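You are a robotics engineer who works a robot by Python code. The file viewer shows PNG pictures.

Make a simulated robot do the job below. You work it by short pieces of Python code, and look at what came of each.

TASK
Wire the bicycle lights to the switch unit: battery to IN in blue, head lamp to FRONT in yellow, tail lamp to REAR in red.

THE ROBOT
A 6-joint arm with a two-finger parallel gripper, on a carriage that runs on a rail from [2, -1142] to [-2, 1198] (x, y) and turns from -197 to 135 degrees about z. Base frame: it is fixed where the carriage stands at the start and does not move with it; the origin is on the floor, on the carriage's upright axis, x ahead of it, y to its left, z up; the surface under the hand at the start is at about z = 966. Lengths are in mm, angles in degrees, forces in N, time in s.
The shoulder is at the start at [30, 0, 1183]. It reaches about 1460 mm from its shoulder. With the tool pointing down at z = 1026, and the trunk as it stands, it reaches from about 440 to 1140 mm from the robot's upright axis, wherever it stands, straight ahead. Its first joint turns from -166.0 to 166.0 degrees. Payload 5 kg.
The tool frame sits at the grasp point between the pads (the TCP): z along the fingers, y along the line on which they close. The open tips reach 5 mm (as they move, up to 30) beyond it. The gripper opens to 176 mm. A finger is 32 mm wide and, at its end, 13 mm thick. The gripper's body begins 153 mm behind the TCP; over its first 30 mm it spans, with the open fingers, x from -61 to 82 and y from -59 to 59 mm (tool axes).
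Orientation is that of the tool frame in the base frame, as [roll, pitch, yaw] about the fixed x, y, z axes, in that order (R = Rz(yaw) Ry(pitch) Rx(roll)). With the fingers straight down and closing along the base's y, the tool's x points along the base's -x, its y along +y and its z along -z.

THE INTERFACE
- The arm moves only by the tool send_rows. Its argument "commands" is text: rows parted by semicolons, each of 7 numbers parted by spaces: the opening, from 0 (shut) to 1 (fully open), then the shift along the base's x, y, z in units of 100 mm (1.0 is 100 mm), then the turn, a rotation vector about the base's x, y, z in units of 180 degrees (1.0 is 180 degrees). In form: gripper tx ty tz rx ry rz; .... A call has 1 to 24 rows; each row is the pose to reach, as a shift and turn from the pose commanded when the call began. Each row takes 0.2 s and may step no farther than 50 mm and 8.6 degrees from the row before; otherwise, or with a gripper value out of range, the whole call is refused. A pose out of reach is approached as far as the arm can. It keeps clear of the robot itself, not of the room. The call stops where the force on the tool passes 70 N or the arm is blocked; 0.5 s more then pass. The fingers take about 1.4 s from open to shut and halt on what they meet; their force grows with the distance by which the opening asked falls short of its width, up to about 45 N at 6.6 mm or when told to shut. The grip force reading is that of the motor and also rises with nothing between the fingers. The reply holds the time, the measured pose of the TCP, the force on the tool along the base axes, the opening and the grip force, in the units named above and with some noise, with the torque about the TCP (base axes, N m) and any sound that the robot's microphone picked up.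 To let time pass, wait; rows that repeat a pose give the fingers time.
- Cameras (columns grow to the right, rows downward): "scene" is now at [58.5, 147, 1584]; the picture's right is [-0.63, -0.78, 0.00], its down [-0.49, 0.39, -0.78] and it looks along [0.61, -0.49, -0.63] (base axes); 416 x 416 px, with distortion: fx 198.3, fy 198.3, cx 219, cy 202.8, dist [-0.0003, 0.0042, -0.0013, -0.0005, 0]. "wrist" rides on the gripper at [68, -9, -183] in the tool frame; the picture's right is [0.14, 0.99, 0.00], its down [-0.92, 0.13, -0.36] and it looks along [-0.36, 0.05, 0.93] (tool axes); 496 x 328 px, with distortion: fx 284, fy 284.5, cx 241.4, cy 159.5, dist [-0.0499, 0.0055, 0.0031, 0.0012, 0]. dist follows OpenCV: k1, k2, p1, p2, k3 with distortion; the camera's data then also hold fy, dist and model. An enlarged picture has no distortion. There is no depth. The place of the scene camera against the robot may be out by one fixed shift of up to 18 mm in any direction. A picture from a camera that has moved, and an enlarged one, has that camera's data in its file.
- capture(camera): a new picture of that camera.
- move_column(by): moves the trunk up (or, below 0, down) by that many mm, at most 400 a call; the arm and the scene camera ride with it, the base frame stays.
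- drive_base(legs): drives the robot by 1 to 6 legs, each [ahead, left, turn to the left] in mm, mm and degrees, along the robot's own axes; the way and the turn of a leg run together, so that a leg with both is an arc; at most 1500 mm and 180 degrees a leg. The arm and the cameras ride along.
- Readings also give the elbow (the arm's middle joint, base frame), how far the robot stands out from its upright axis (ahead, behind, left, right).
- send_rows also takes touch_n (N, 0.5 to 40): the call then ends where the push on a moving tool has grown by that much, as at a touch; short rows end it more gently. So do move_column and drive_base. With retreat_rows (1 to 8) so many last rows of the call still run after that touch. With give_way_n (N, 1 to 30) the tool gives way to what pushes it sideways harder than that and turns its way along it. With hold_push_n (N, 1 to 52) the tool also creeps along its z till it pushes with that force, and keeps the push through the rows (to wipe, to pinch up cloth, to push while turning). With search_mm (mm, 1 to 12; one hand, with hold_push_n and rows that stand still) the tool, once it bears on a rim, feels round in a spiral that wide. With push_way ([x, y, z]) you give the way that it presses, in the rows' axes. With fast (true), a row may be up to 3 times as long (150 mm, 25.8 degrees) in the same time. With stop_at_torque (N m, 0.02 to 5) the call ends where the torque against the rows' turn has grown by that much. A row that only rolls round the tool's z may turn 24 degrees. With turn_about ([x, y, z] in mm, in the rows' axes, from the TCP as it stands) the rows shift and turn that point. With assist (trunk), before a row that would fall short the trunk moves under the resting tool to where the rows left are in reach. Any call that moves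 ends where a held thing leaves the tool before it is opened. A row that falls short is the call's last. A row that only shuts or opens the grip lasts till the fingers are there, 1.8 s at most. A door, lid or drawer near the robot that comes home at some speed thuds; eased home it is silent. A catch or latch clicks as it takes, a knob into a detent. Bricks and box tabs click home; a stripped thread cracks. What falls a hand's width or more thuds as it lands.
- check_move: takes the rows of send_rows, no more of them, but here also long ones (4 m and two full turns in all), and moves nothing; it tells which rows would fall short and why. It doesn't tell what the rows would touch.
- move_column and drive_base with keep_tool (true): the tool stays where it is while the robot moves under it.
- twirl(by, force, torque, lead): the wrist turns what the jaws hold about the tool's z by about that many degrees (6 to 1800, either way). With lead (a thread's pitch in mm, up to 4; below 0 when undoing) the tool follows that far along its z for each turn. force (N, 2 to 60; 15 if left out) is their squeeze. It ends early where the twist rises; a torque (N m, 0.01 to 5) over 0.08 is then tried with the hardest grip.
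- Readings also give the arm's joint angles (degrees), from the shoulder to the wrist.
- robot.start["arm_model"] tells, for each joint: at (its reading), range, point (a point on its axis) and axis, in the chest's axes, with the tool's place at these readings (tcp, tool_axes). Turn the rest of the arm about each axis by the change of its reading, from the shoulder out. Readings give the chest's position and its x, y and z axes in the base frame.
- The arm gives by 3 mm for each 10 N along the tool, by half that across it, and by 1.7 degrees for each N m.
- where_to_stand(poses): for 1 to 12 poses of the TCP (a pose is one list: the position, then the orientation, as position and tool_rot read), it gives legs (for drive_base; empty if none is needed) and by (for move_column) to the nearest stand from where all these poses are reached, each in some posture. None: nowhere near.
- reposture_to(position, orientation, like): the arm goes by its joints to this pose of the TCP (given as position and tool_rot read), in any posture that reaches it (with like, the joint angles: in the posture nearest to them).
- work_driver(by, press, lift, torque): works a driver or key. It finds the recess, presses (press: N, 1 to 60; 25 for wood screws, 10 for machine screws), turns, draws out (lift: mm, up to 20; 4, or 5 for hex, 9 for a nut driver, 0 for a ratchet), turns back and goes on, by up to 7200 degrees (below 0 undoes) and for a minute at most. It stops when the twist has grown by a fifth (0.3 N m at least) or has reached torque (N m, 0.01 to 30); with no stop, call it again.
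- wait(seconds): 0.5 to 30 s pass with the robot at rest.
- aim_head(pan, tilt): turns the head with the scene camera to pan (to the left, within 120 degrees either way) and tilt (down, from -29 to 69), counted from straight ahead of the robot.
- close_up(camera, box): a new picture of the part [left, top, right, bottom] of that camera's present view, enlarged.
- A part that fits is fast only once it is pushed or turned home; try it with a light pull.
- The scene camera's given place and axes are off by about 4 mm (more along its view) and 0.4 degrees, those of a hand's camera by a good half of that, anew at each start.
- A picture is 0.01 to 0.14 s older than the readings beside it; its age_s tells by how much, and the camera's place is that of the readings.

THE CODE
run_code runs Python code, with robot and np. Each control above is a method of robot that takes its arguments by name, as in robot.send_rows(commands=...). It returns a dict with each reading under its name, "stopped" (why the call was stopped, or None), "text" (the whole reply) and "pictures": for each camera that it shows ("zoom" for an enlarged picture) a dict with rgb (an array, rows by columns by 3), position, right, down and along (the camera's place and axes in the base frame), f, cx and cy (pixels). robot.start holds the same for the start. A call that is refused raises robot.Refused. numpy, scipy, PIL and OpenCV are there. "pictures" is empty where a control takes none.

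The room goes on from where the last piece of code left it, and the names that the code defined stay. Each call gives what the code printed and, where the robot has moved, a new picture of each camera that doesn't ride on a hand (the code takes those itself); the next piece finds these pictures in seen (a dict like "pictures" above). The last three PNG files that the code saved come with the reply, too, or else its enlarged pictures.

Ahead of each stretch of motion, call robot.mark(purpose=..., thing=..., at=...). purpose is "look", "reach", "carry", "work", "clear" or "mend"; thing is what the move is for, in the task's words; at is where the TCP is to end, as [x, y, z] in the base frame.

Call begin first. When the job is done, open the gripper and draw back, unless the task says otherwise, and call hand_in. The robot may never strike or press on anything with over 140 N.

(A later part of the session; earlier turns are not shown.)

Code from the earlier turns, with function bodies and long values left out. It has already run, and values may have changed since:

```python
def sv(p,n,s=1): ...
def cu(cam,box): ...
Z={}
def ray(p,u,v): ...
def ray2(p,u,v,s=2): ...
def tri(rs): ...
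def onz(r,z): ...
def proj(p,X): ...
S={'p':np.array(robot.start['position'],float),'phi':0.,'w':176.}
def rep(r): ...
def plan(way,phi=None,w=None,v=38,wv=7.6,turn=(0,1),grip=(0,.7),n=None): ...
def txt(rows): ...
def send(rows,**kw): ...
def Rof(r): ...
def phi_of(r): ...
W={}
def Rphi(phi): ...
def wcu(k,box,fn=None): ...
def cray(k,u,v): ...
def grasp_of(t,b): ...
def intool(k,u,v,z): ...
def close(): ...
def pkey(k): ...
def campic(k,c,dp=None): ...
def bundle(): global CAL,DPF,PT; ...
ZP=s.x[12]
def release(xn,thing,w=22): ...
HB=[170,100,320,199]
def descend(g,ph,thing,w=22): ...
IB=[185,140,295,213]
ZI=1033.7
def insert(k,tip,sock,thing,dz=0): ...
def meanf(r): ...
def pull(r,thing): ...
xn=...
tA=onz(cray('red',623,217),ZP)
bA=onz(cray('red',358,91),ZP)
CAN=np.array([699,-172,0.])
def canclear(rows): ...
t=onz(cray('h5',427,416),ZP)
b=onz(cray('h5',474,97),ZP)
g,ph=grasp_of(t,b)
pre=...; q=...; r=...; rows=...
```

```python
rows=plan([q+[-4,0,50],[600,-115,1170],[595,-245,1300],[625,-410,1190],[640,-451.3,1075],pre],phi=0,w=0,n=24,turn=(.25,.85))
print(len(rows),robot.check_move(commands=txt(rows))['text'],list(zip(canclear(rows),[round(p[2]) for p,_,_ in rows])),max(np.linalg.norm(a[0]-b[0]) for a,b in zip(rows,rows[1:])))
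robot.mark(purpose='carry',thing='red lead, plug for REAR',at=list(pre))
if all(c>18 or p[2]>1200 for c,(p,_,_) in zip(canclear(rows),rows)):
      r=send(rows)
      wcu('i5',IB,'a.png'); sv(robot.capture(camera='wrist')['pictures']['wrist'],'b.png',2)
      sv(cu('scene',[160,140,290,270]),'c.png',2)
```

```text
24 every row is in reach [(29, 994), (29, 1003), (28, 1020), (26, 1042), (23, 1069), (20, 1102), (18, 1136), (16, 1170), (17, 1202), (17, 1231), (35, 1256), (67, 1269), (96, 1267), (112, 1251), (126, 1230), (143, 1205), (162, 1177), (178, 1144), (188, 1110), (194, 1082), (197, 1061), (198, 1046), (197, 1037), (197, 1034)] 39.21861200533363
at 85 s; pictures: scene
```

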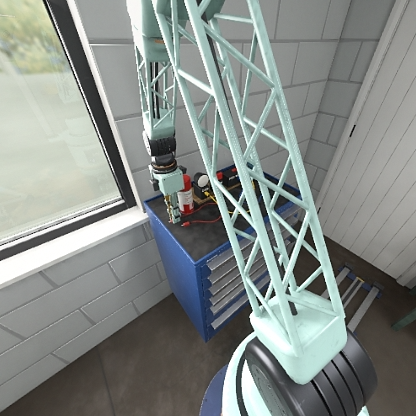

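```python
robot.mark(purpose='carry',thing='red lead, plug for REAR',at=list(pre))
r=send(rows)
wcu('i5',IB,'a.png'); sv(robot.capture(camera='wrist')['pictures']['wrist'],'b.png',2)
sv(cu('scene',[160,140,290,270]),'c.png',2)
```

```text
{'stopped': None, 'time': 89.7, 'position': [659.8, -451.9, 1033.9], 'tool_rot': [-179.9, 0.0, 179.9], 'contact_force': [0.4, 0.0, -0.8], 'ft_torque': [0.0, -0.01, -0.02], 'width': 13.3, 'grip_force': 44.7, 'joint angles': [35.6, 36.3, 0.0, 100.7, -0.1, 42.9, -35.4]}
[]
i5 [ 593.2 -461.  1216.4] minus nominal [ 1.2 -0.7 -0.3]
at 90 s; pictures: scene, a.png, b.png, c.png
```

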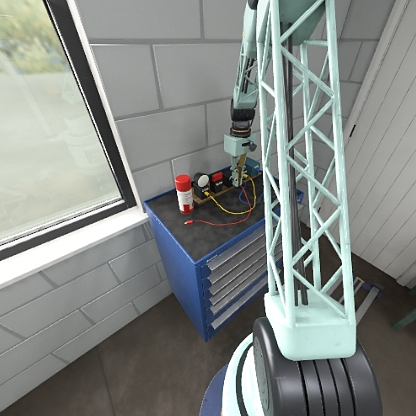

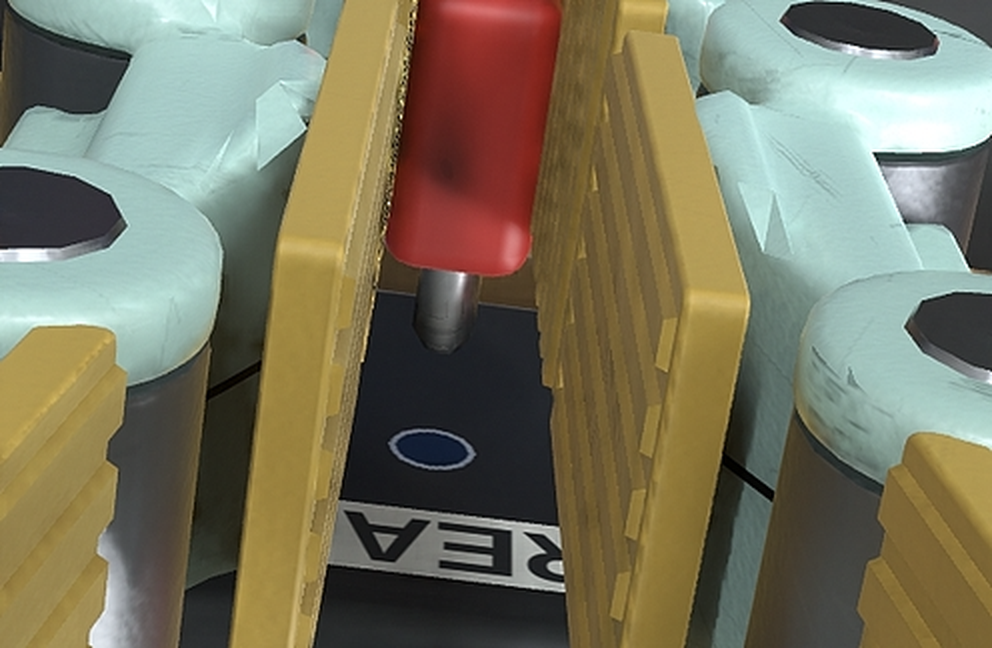

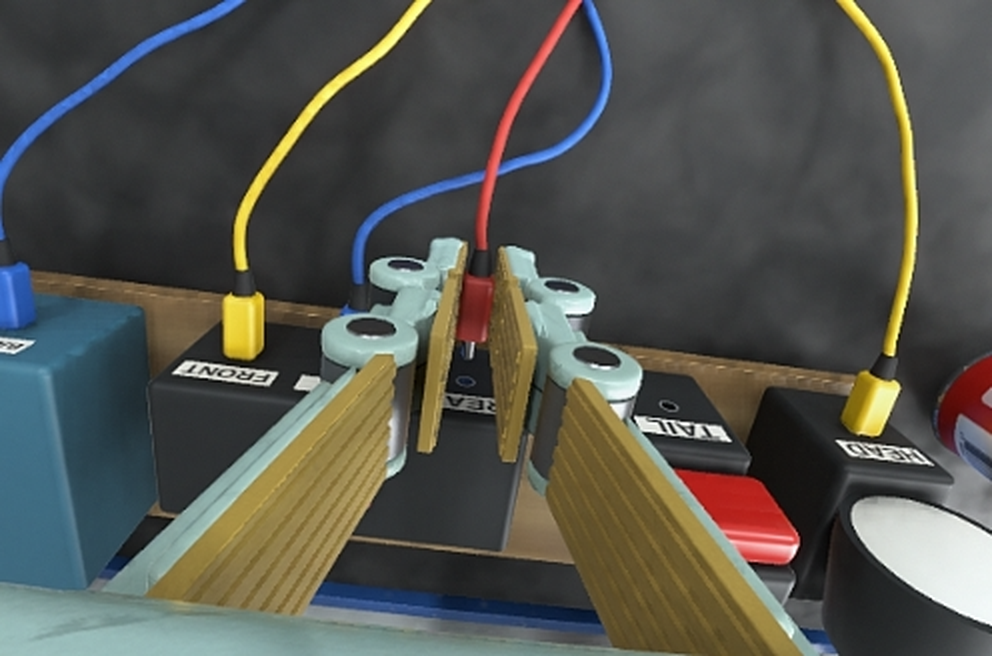

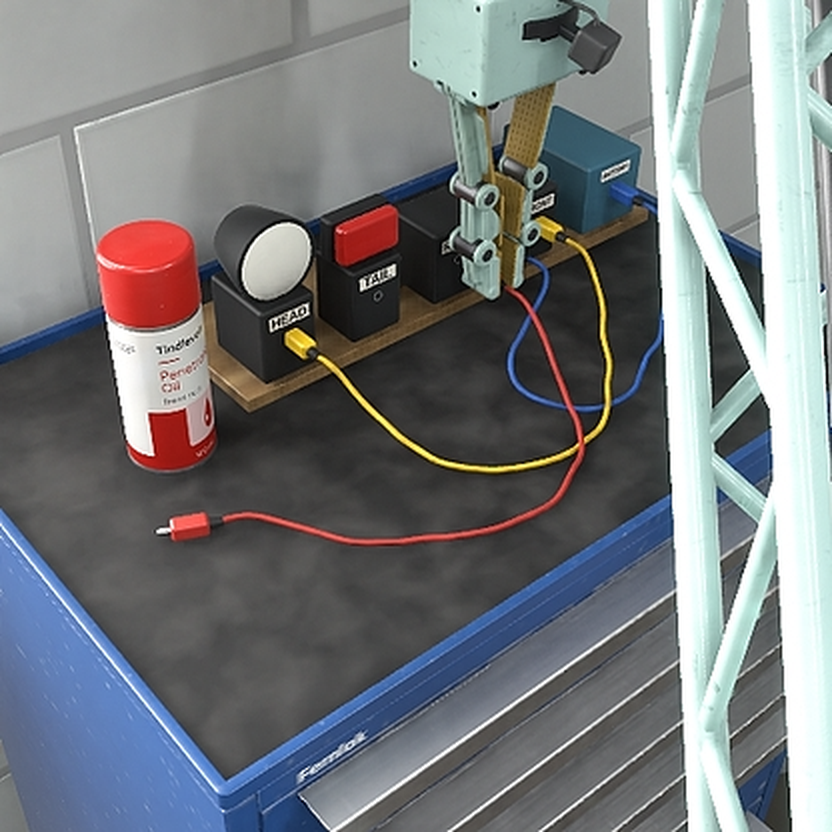

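```python
r,xs=insert('i5',(442,346),(432,450),'red plug into REAR',dz=-.4)
wcu('j5',IB,'a.png')
if r['stopped'] is None and 'snap' in r['text']:
    r,xn=pull(r,'red plug in REAR'); wcu('j5b',IB,'b.png')
Z['rA']=cu('scene',[170,200,218,248]); sv(Z['rA'],'c.png',2)
```

```text
tip [-30.11   0.04  19.33] sock [-40.65   0.52  19.33] gap 10.540651906596963 dy 0.2873076883773706 seat 679.8406519065969
{'stopped': None, 'time': 92.4, 'position': [679.7, -451.2, 1033.4], 'tool_rot': [-180.0, -0.4, 179.8], 'contact_force': [-8.8, 0.4, 2.0], 'ft_torque': [0.03, 0.14, 0.01], 'width': 12.9, 'grip_force': 44.6, 'joint angles': [34.6, 37.6, 0.0, 98.0, -0.3, 44.7, -34.2]}
['mean force: [-9.29, 0.41, 1.5]', 'heard: snap']
j5 [ 614.1 -460.7 1216.7] minus nominal [-1.94 -0.69  0.4 ]
{'stopped': None, 'time': 93.3, 'position': [679.4, -451.2, 1033.1], 'tool_rot': [-179.9, 0.2, 179.9], 'contact_force': [4.5, 0.3, 1.2], 'ft_torque': [0.01, -0.09, 0.0], 'width': 12.9, 'grip_force': 44.2, 'joint angles': [34.8, 37.3, 0.0, 98.6, 0.1, 43.9, -34.7]}
['mean force: [3.89, 0.57, -0.63]']
neutral 680.6624700884151
j5b [ 614.  -459.5 1216. ] minus nominal [ 2.74  0.44 -0.3 ]
at 93 s; pictures: scene, a.png, b.png, c.png
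```

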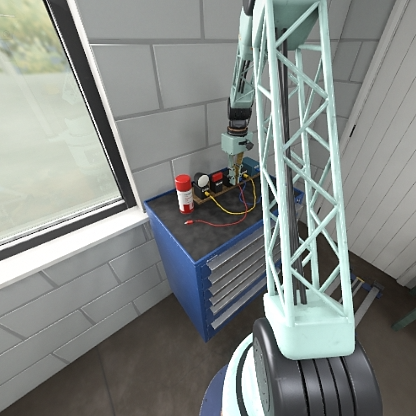

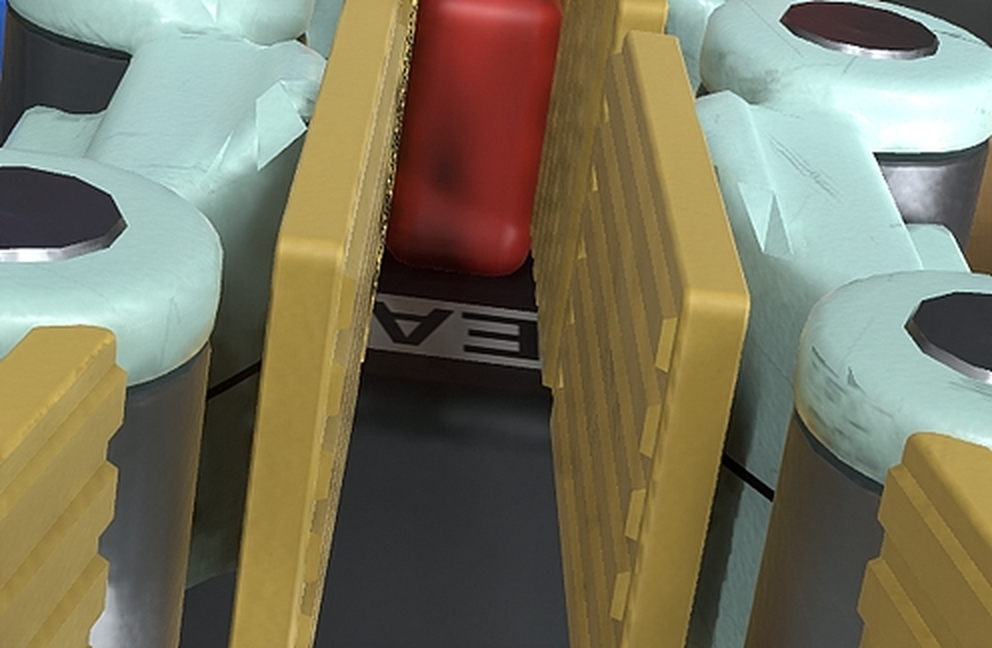

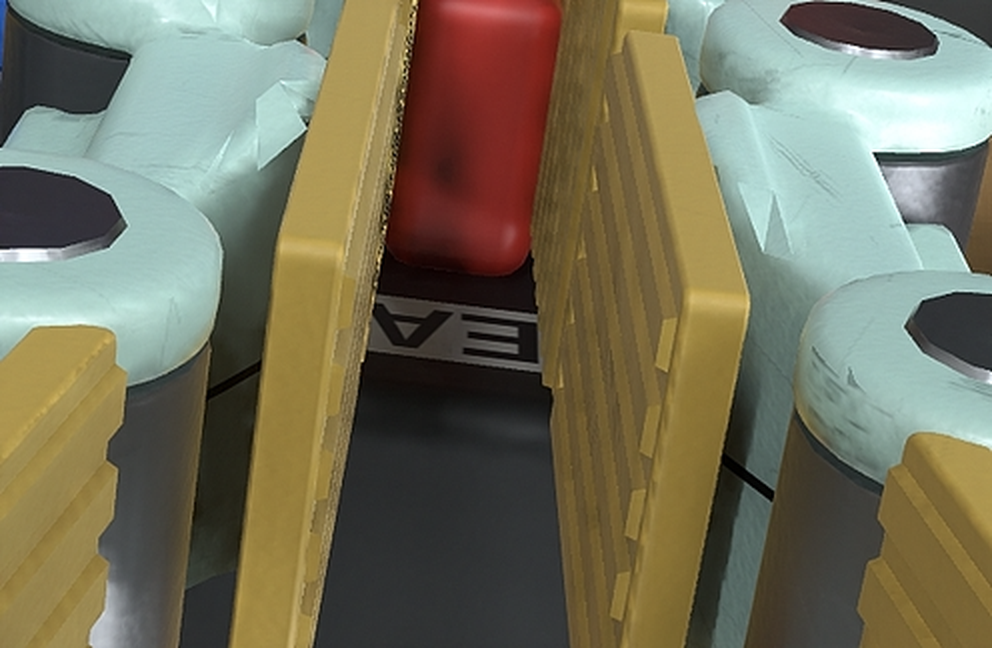

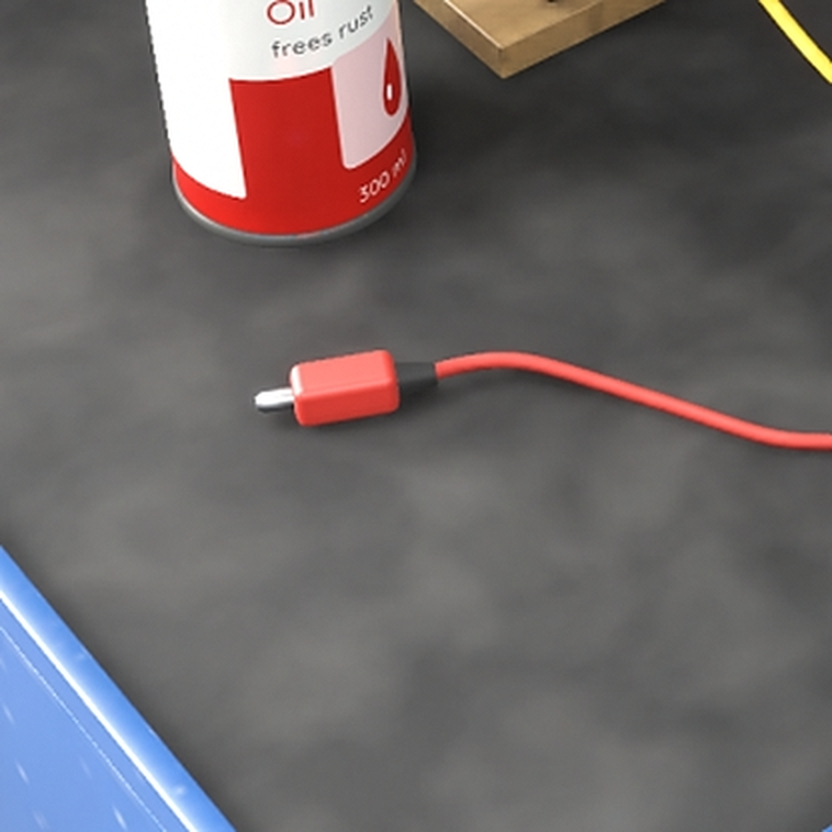

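```python
t=onz(cray('rA',258,402),ZP);b=onz(cray('rA',437,372),ZP);print(t,b,np.linalg.norm(t-b))
g,ph=grasp_of(t,b);print(g,ph)
r=release(xn-.3,'red plug in REAR')
q=S['p']
rows=plan([q+[-10,0,50],[600,-400,1085],[585,-210,1075],[g[0]-3,g[1],1058],[g[0],g[1],1018]],phi=ph,w=25,turn=(.22,.92),v=34)
print(len(rows),robot.check_move(commands=txt(rows))['text'],canclear(rows))
robot.mark(purpose='reach',thing='red lead, plug for the tail lamp',at=list(g))
if r['width']>19 and min(canclear(rows))>11:
    r=send(rows)
    wcu('h6',HB,'a.png'); W['h6']=robot.capture(camera='wrist')['pictures']['wrist']; sv(W['h6'],'b.png',2)
    sv(cu('scene',[150,145,240,235]),'c.png',2)
```

```text
[ 621.38 -113.56  971.17] [ 602.39 -154.17  971.17] 44.839138066293884
[ 609.13 -139.75  990.5 ] 64.94363377325807
{'stopped': None, 'time': 94.1, 'position': [679.0, -450.8, 1032.4], 'tool_rot': [-179.9, 0.3, 179.9], 'contact_force': [0.3, -0.5, -0.5], 'ft_torque': [0.0, -0.04, -0.01], 'width': 22.0, 'grip_force': 0.1, 'joint angles': [34.8, 37.3, 0.0, 98.7, 0.1, 43.8, -34.8]}
[]
17 every row is in reach [196, 195, 192, 184, 170, 152, 132, 116, 103, 92, 72, 45, 20, 12, 13, 12, 12]
{'stopped': None, 'time': 97.8, 'position': [608.8, -139.7, 1016.9], 'tool_rot': [179.7, -0.3, -115.0], 'contact_force': [-0.6, 0.5, 0.3], 'ft_torque': [0.0, 0.02, -0.02], 'width': 24.8, 'grip_force': 0.1, 'joint angles': [13.4, 26.8, 0.0, 124.8, -0.5, 28.6, -77.9]}
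[]
h6 [ 590.9 -203.8 1201.2] minus nominal [2.41 1.37 0.2 ]
at 98 s; pictures: scene, a.png, b.png, c.png
```

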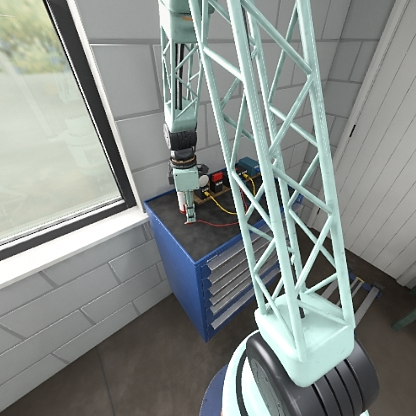

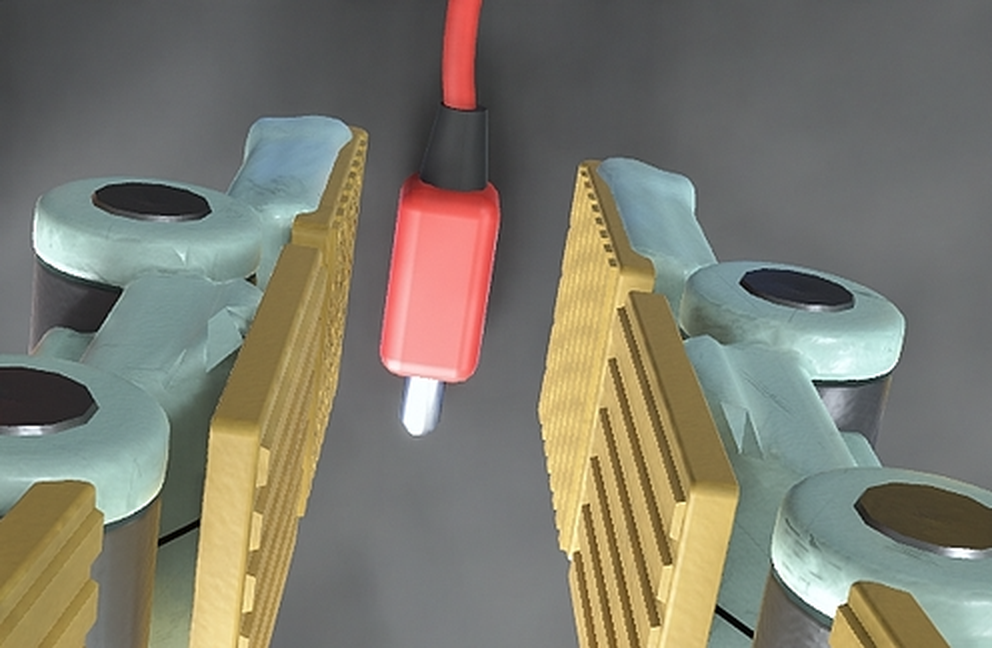

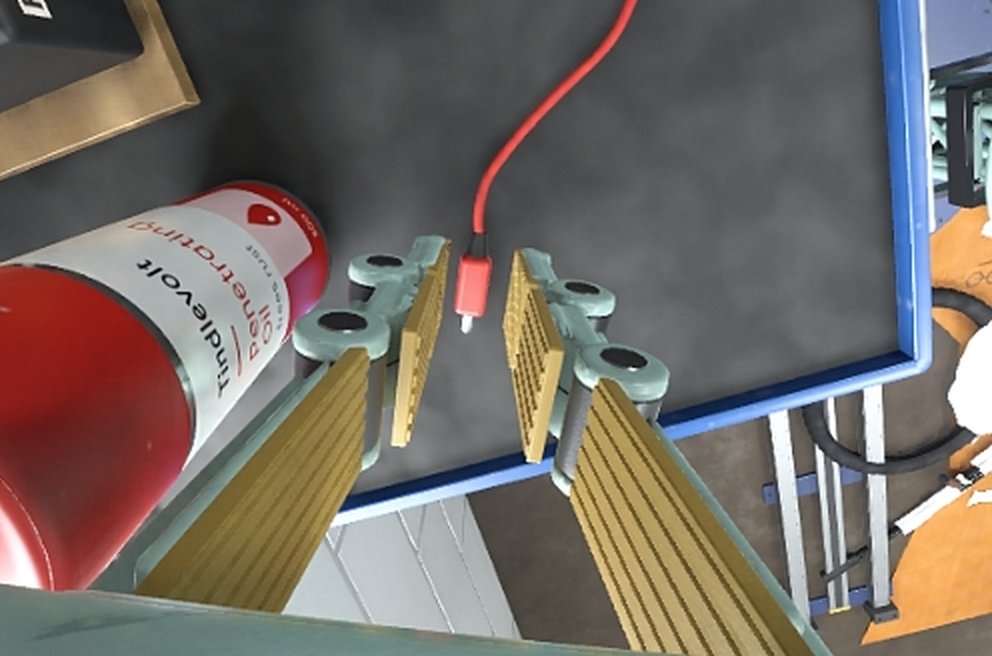

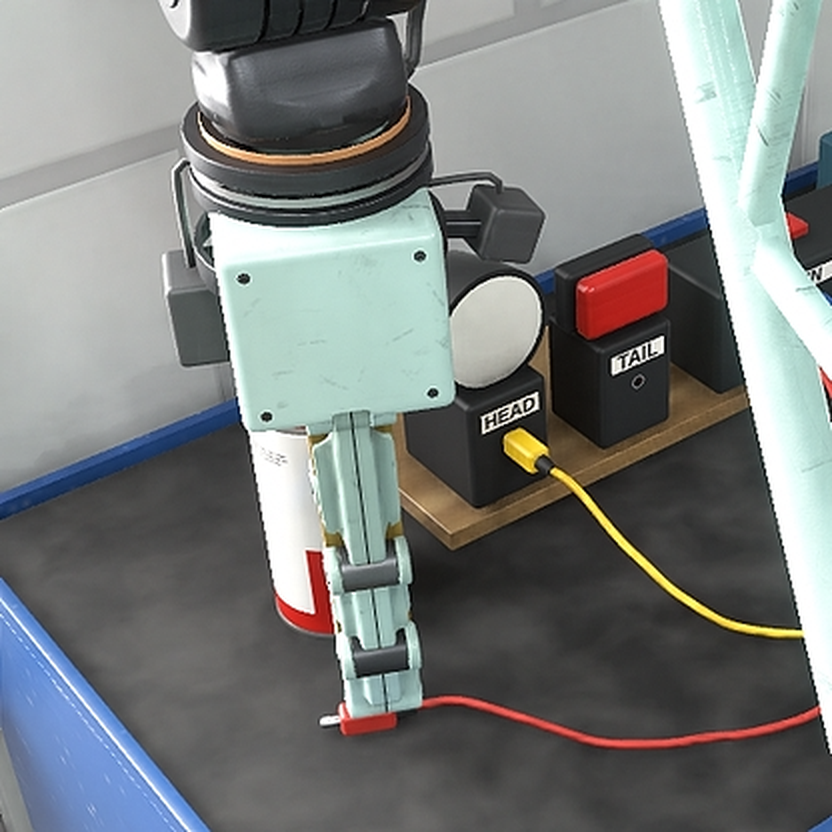

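```python
t=onz(cray('h6',417,433),ZP);b=onz(cray('h6',463,110),ZP);print(t,b,np.linalg.norm(t-b))
g,ph=grasp_of(t,b);print(g,ph)
yv=Rphi(ph)[:,1]; g=g-yv*((g-S['p'])@yv); print(g)
r=descend(g,ph,'red lead, plug for the tail lamp',w=25)
if r['stopped'] is None and abs(r['contact_force'][2])<3:
  r=close()
  if 10<r['width']<15:
    pre=np.array([659.5,-366.1,ZI]);q=S['p']
    robot.mark(purpose='carry',thing='red lead, plug for the tail lamp',at=list(pre))
    rows=plan([q+[-10,2,50],[570,-205,1095],[600,-355,1075],[635,-366.1,1040],pre],phi=0,w=0,v=32,turn=(.15,.85))
    print(len(rows),robot.check_move(commands=txt(rows))['text'],canclear(rows))
    if min(canclear(rows))>=11:
      r=send(rows)
      wcu('i6',IB,'a.png'); sv(robot.capture(camera='wrist')['pictures']['wrist'],'b.png',2)
      sv(cu('scene',[160,140,290,270]),'c.png',2)
```

```text
[ 623.48 -112.72  971.17] [ 604.44 -153.58  971.17] 45.07920671390704
[ 611.21 -139.04  990.5 ] 65.0107465412552
[ 609.78 -138.37  990.5 ]
{'stopped': None, 'time': 99.2, 'position': [609.7, -138.4, 989.7], 'tool_rot': [179.8, -0.2, -115.1], 'contact_force': [-0.1, 0.4, -0.5], 'ft_torque': [0.01, 0.04, -0.01], 'width': 24.8, 'grip_force': 0.0, 'joint angles': [13.3, 29.0, 0.0, 125.7, -0.3, 25.4, -77.9]}
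[]
{'stopped': None, 'time': 100.1, 'position': [609.5, -138.4, 989.7], 'tool_rot': [179.8, -0.2, -115.1], 'contact_force': [-0.5, 0.6, -1.1], 'ft_torque': [0.01, 0.0, -0.02], 'width': 12.8, 'grip_force': 44.6, 'joint angles': [13.3, 29.0, 0.0, 125.7, -0.4, 25.4, -77.9]}
['mean force: [0.1, -0.23, -0.01]']
15 every row is in reach [13, 15, 18, 22, 38, 61, 84, 97, 101, 108, 119, 119, 115, 113, 113]
{'stopped': None, 'time': 103.7, 'position': [659.3, -366.1, 1034.5], 'tool_rot': [179.9, 0.3, -179.9], 'contact_force': [0.2, 0.2, -0.2], 'ft_torque': [0.03, 0.0, -0.03], 'width': 13.3, 'grip_force': 44.5, 'joint angles': [30.3, 33.2, 0.0, 107.5, 0.4, 39.1, -30.6]}
[]
i6 [ 591.8 -376.4 1217.1] minus nominal [ 0.3 -1.3  0.4]
at 104 s; pictures: scene, a.png, b.png, c.png
```

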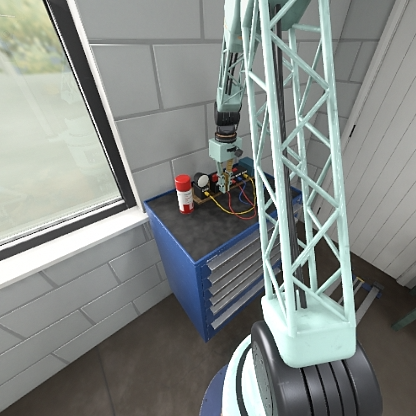

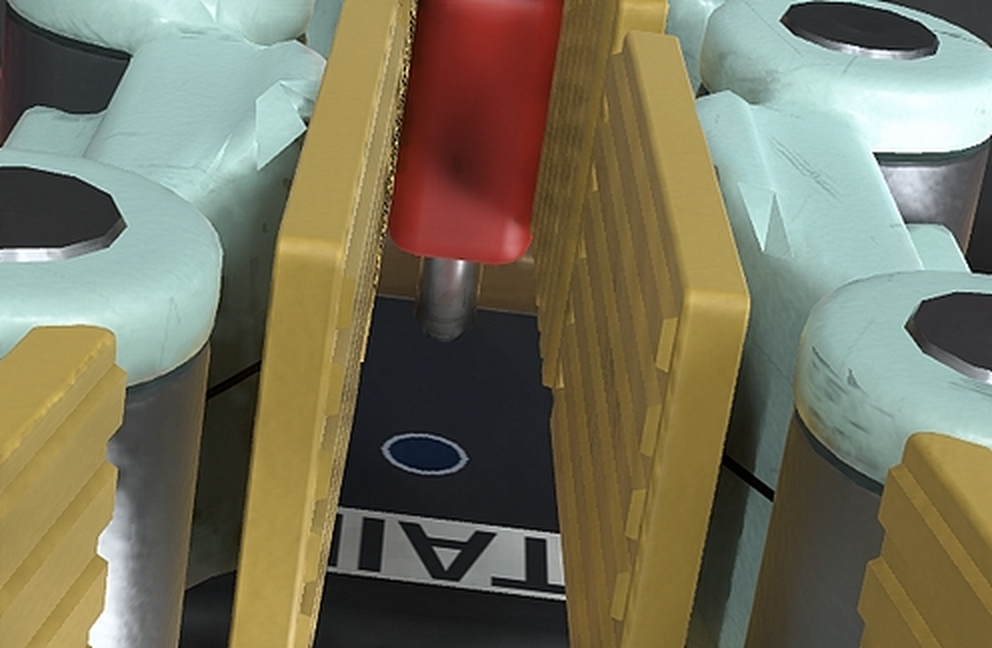

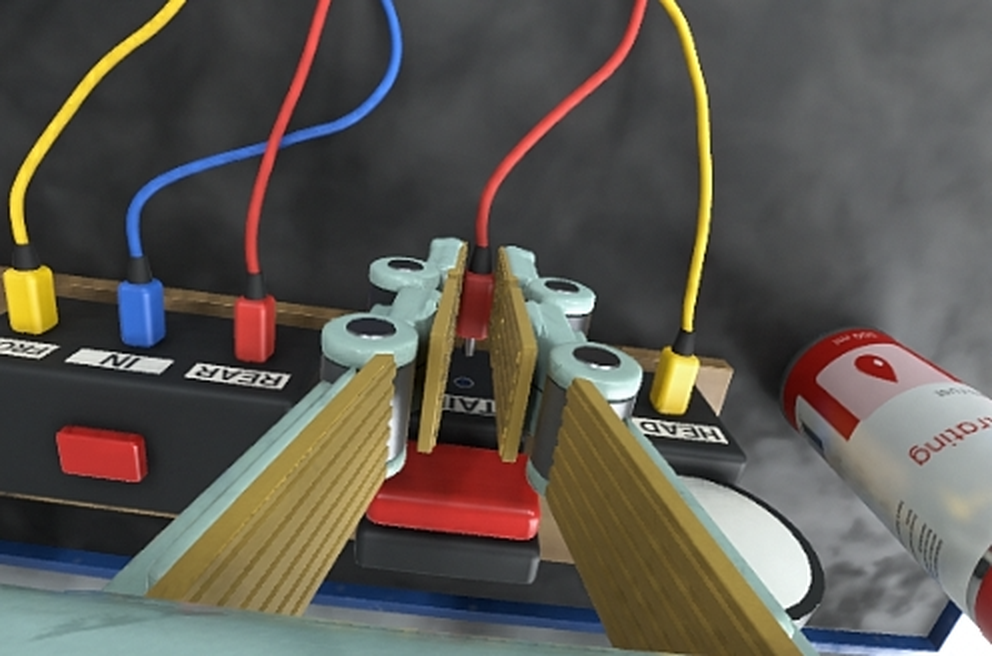

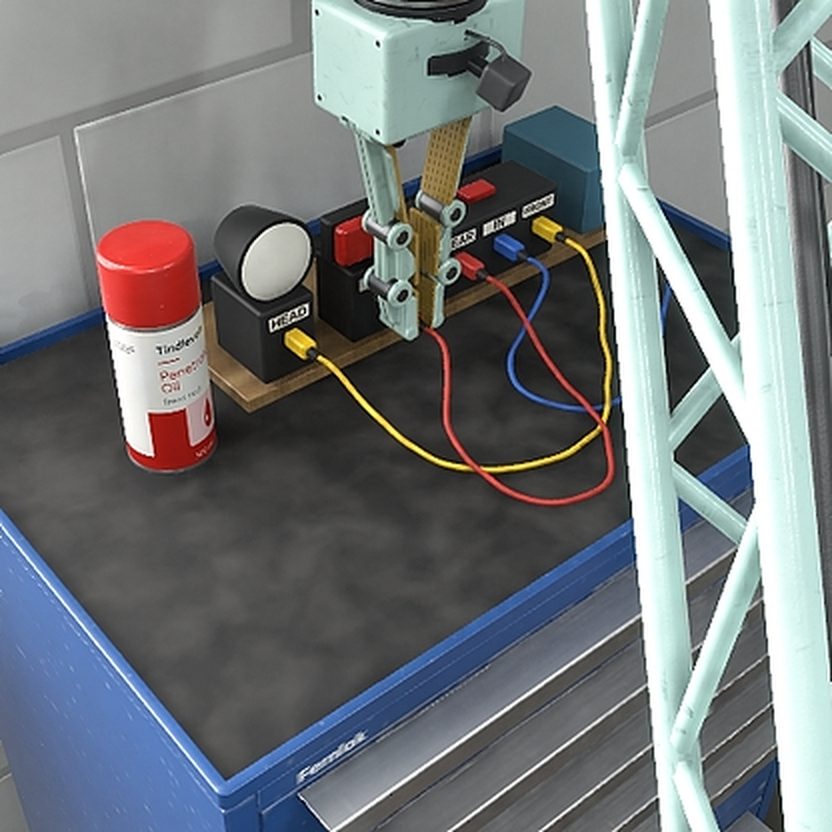

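```python
r,xs=insert('i6',(445,335),(425,454),'red plug into the tail lamp',dz=-.4)
wcu('j6',IB,'a.png')
if r['stopped'] is None and 'snap' in r['text']:
    r,xn=pull(r,'red plug in the tail lamp'); wcu('j6b',IB,'b.png')
```

```text
tip [-28.99   0.16  19.33] sock [-41.15  -0.06  19.33] gap 12.15884564318344 dy -0.4161101960997485 seat 680.9588456431834
{'stopped': None, 'time': 106.5, 'position': [680.8, -365.9, 1033.1], 'tool_rot': [179.7, -0.3, -179.9], 'contact_force': [-12.4, 1.7, 3.6], 'ft_torque': [0.03, 0.19, 0.01], 'width': 12.7, 'grip_force': 44.7, 'joint angles': [29.3, 34.7, 0.0, 104.3, 0.1, 41.4, -29.5]}
['mean force: [-12.29, 1.34, 3.23]', 'heard: snap']
j6 [ 616.  -376.  1216.8] minus nominal [-1.16 -0.48  0.5 ]
{'stopped': None, 'time': 107.4, 'position': [680.4, -365.8, 1032.8], 'tool_rot': [179.9, 0.6, -179.9], 'contact_force': [7.0, -0.4, -0.7], 'ft_torque': [0.0, -0.1, 0.02], 'width': 12.7, 'grip_force': 45.1, 'joint angles': [29.5, 34.4, 0.0, 105.0, 0.5, 40.2, -29.9]}
['mean force: [5.9, -0.51, -0.74]']
neutral 680.6897547340925
j6b [ 613.9 -376.4 1216.4] minus nominal [ 2.61 -1.11  0.1 ]
at 107 s; pictures: scene, a.png, b.png
```

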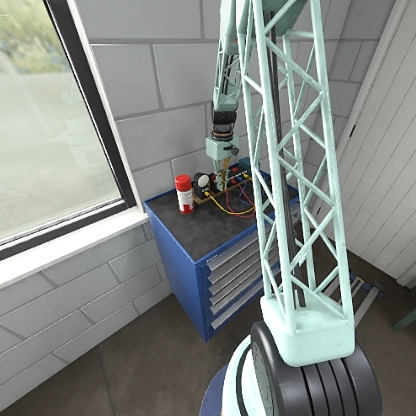

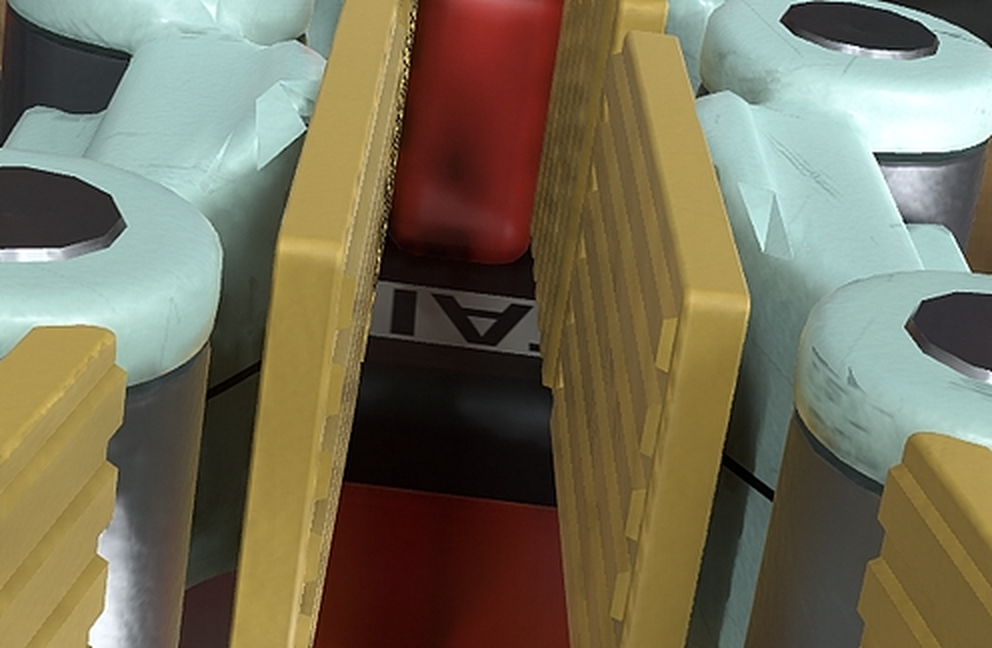

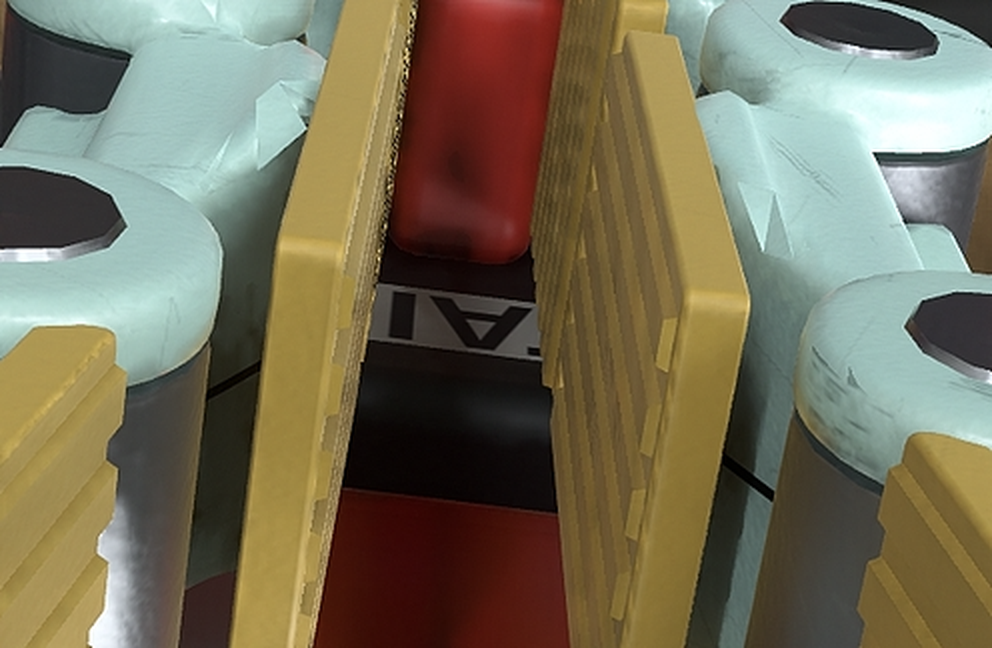

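```python
r=release(xn+.2,'red plug in the tail lamp')
q=S['p']; end=[580,-470,1220]
robot.mark(purpose='clear',thing='wired bicycle lights',at=end)
if r['width']>19:
    rows=plan([q+[-10,0,50],[615,-400,1150],end],phi=0,w=176,grip=(.45,1),n=13)
    r=send(rows)
    sv(robot.capture(camera='wrist')['pictures']['wrist'],'a.png',2)
    sv(cu('scene',[192,150,266,224]),'b.png',2)
    sv(cu('scene',[155,140,285,270]),'c.png',2)
```

```text
{'stopped': None, 'time': 108.4, 'position': [680.5, -365.5, 1032.6], 'tool_rot': [180.0, -0.2, -180.0], 'contact_force': [-1.1, 0.1, 0.8], 'ft_torque': [0.02, -0.04, 0.0], 'width': 21.7, 'grip_force': 0.2, 'joint angles': [29.3, 34.6, 0.0, 104.6, -0.2, 41.0, -29.3]}
[]
{'stopped': None, 'time': 111.4, 'position': [578.4, -468.9, 1218.9], 'tool_rot': [-180.0, -0.1, -179.8], 'contact_force': [0.3, -0.2, 0.4], 'ft_torque': [0.0, -0.03, 0.0], 'width': 176.0, 'grip_force': 0.0, 'joint angles': [40.5, 23.3, 0.0, 98.5, 0.0, 58.2, -40.7]}
[]
at 111 s; pictures: scene, a.png, b.png, c.png
```

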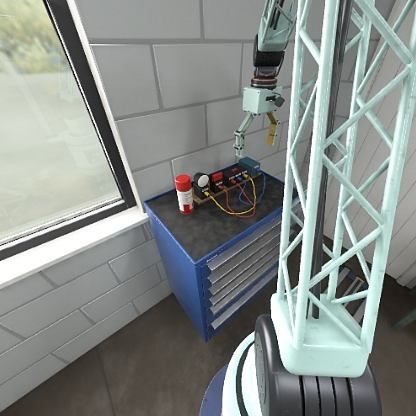

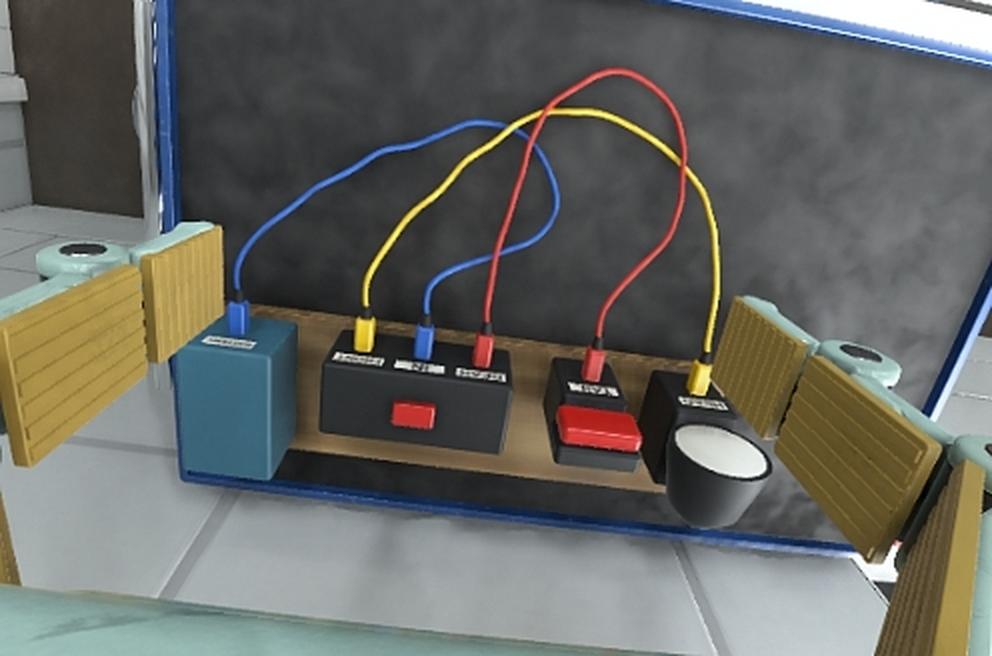

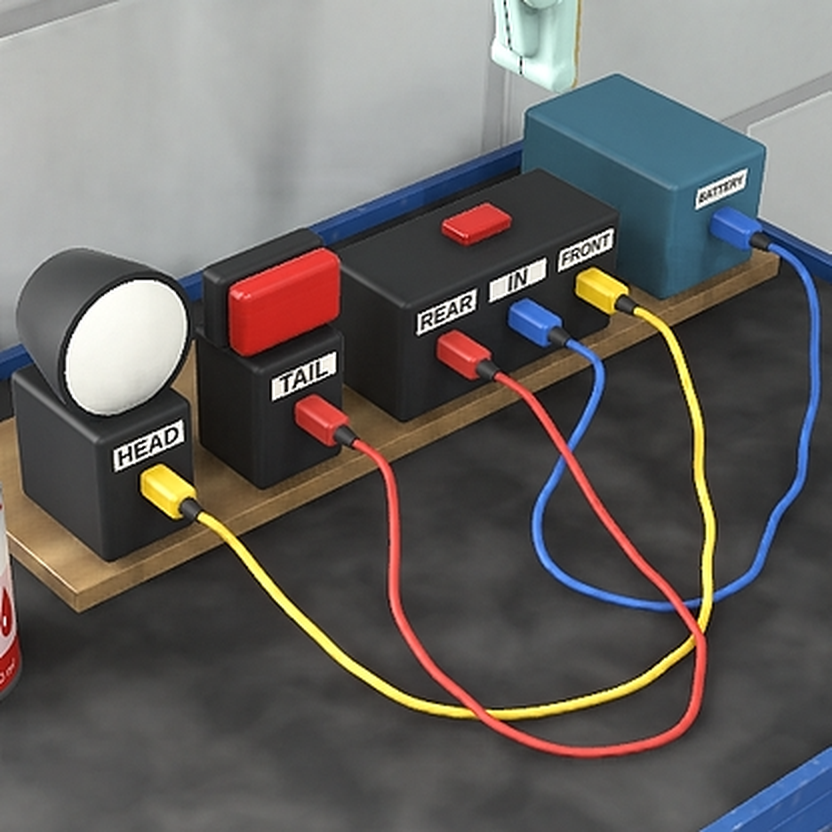

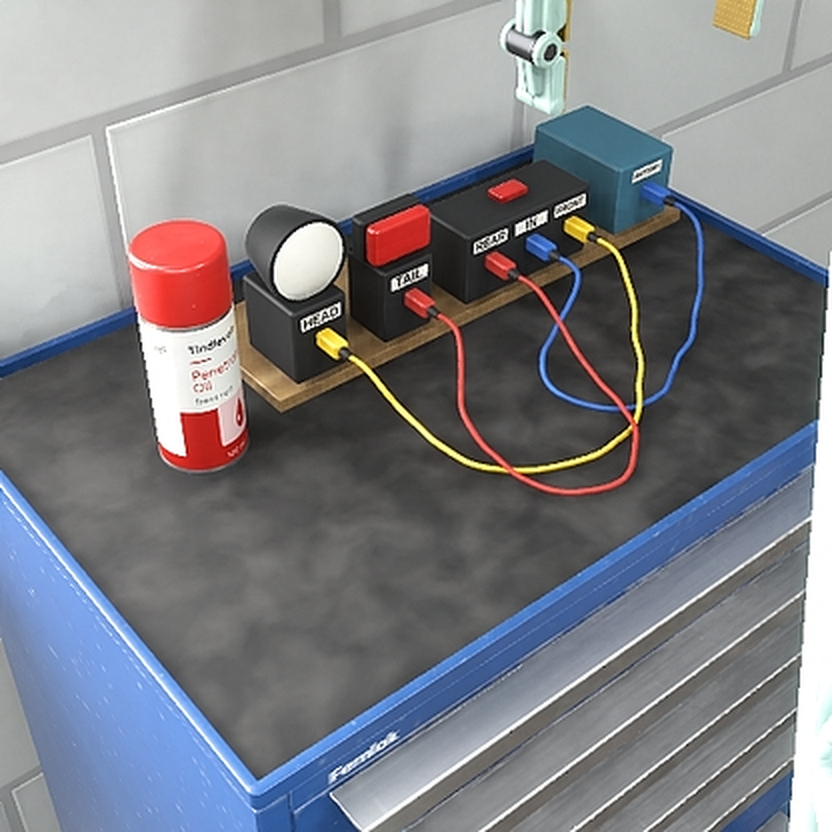

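Request:
hand_in()

```text
Handed in.
```

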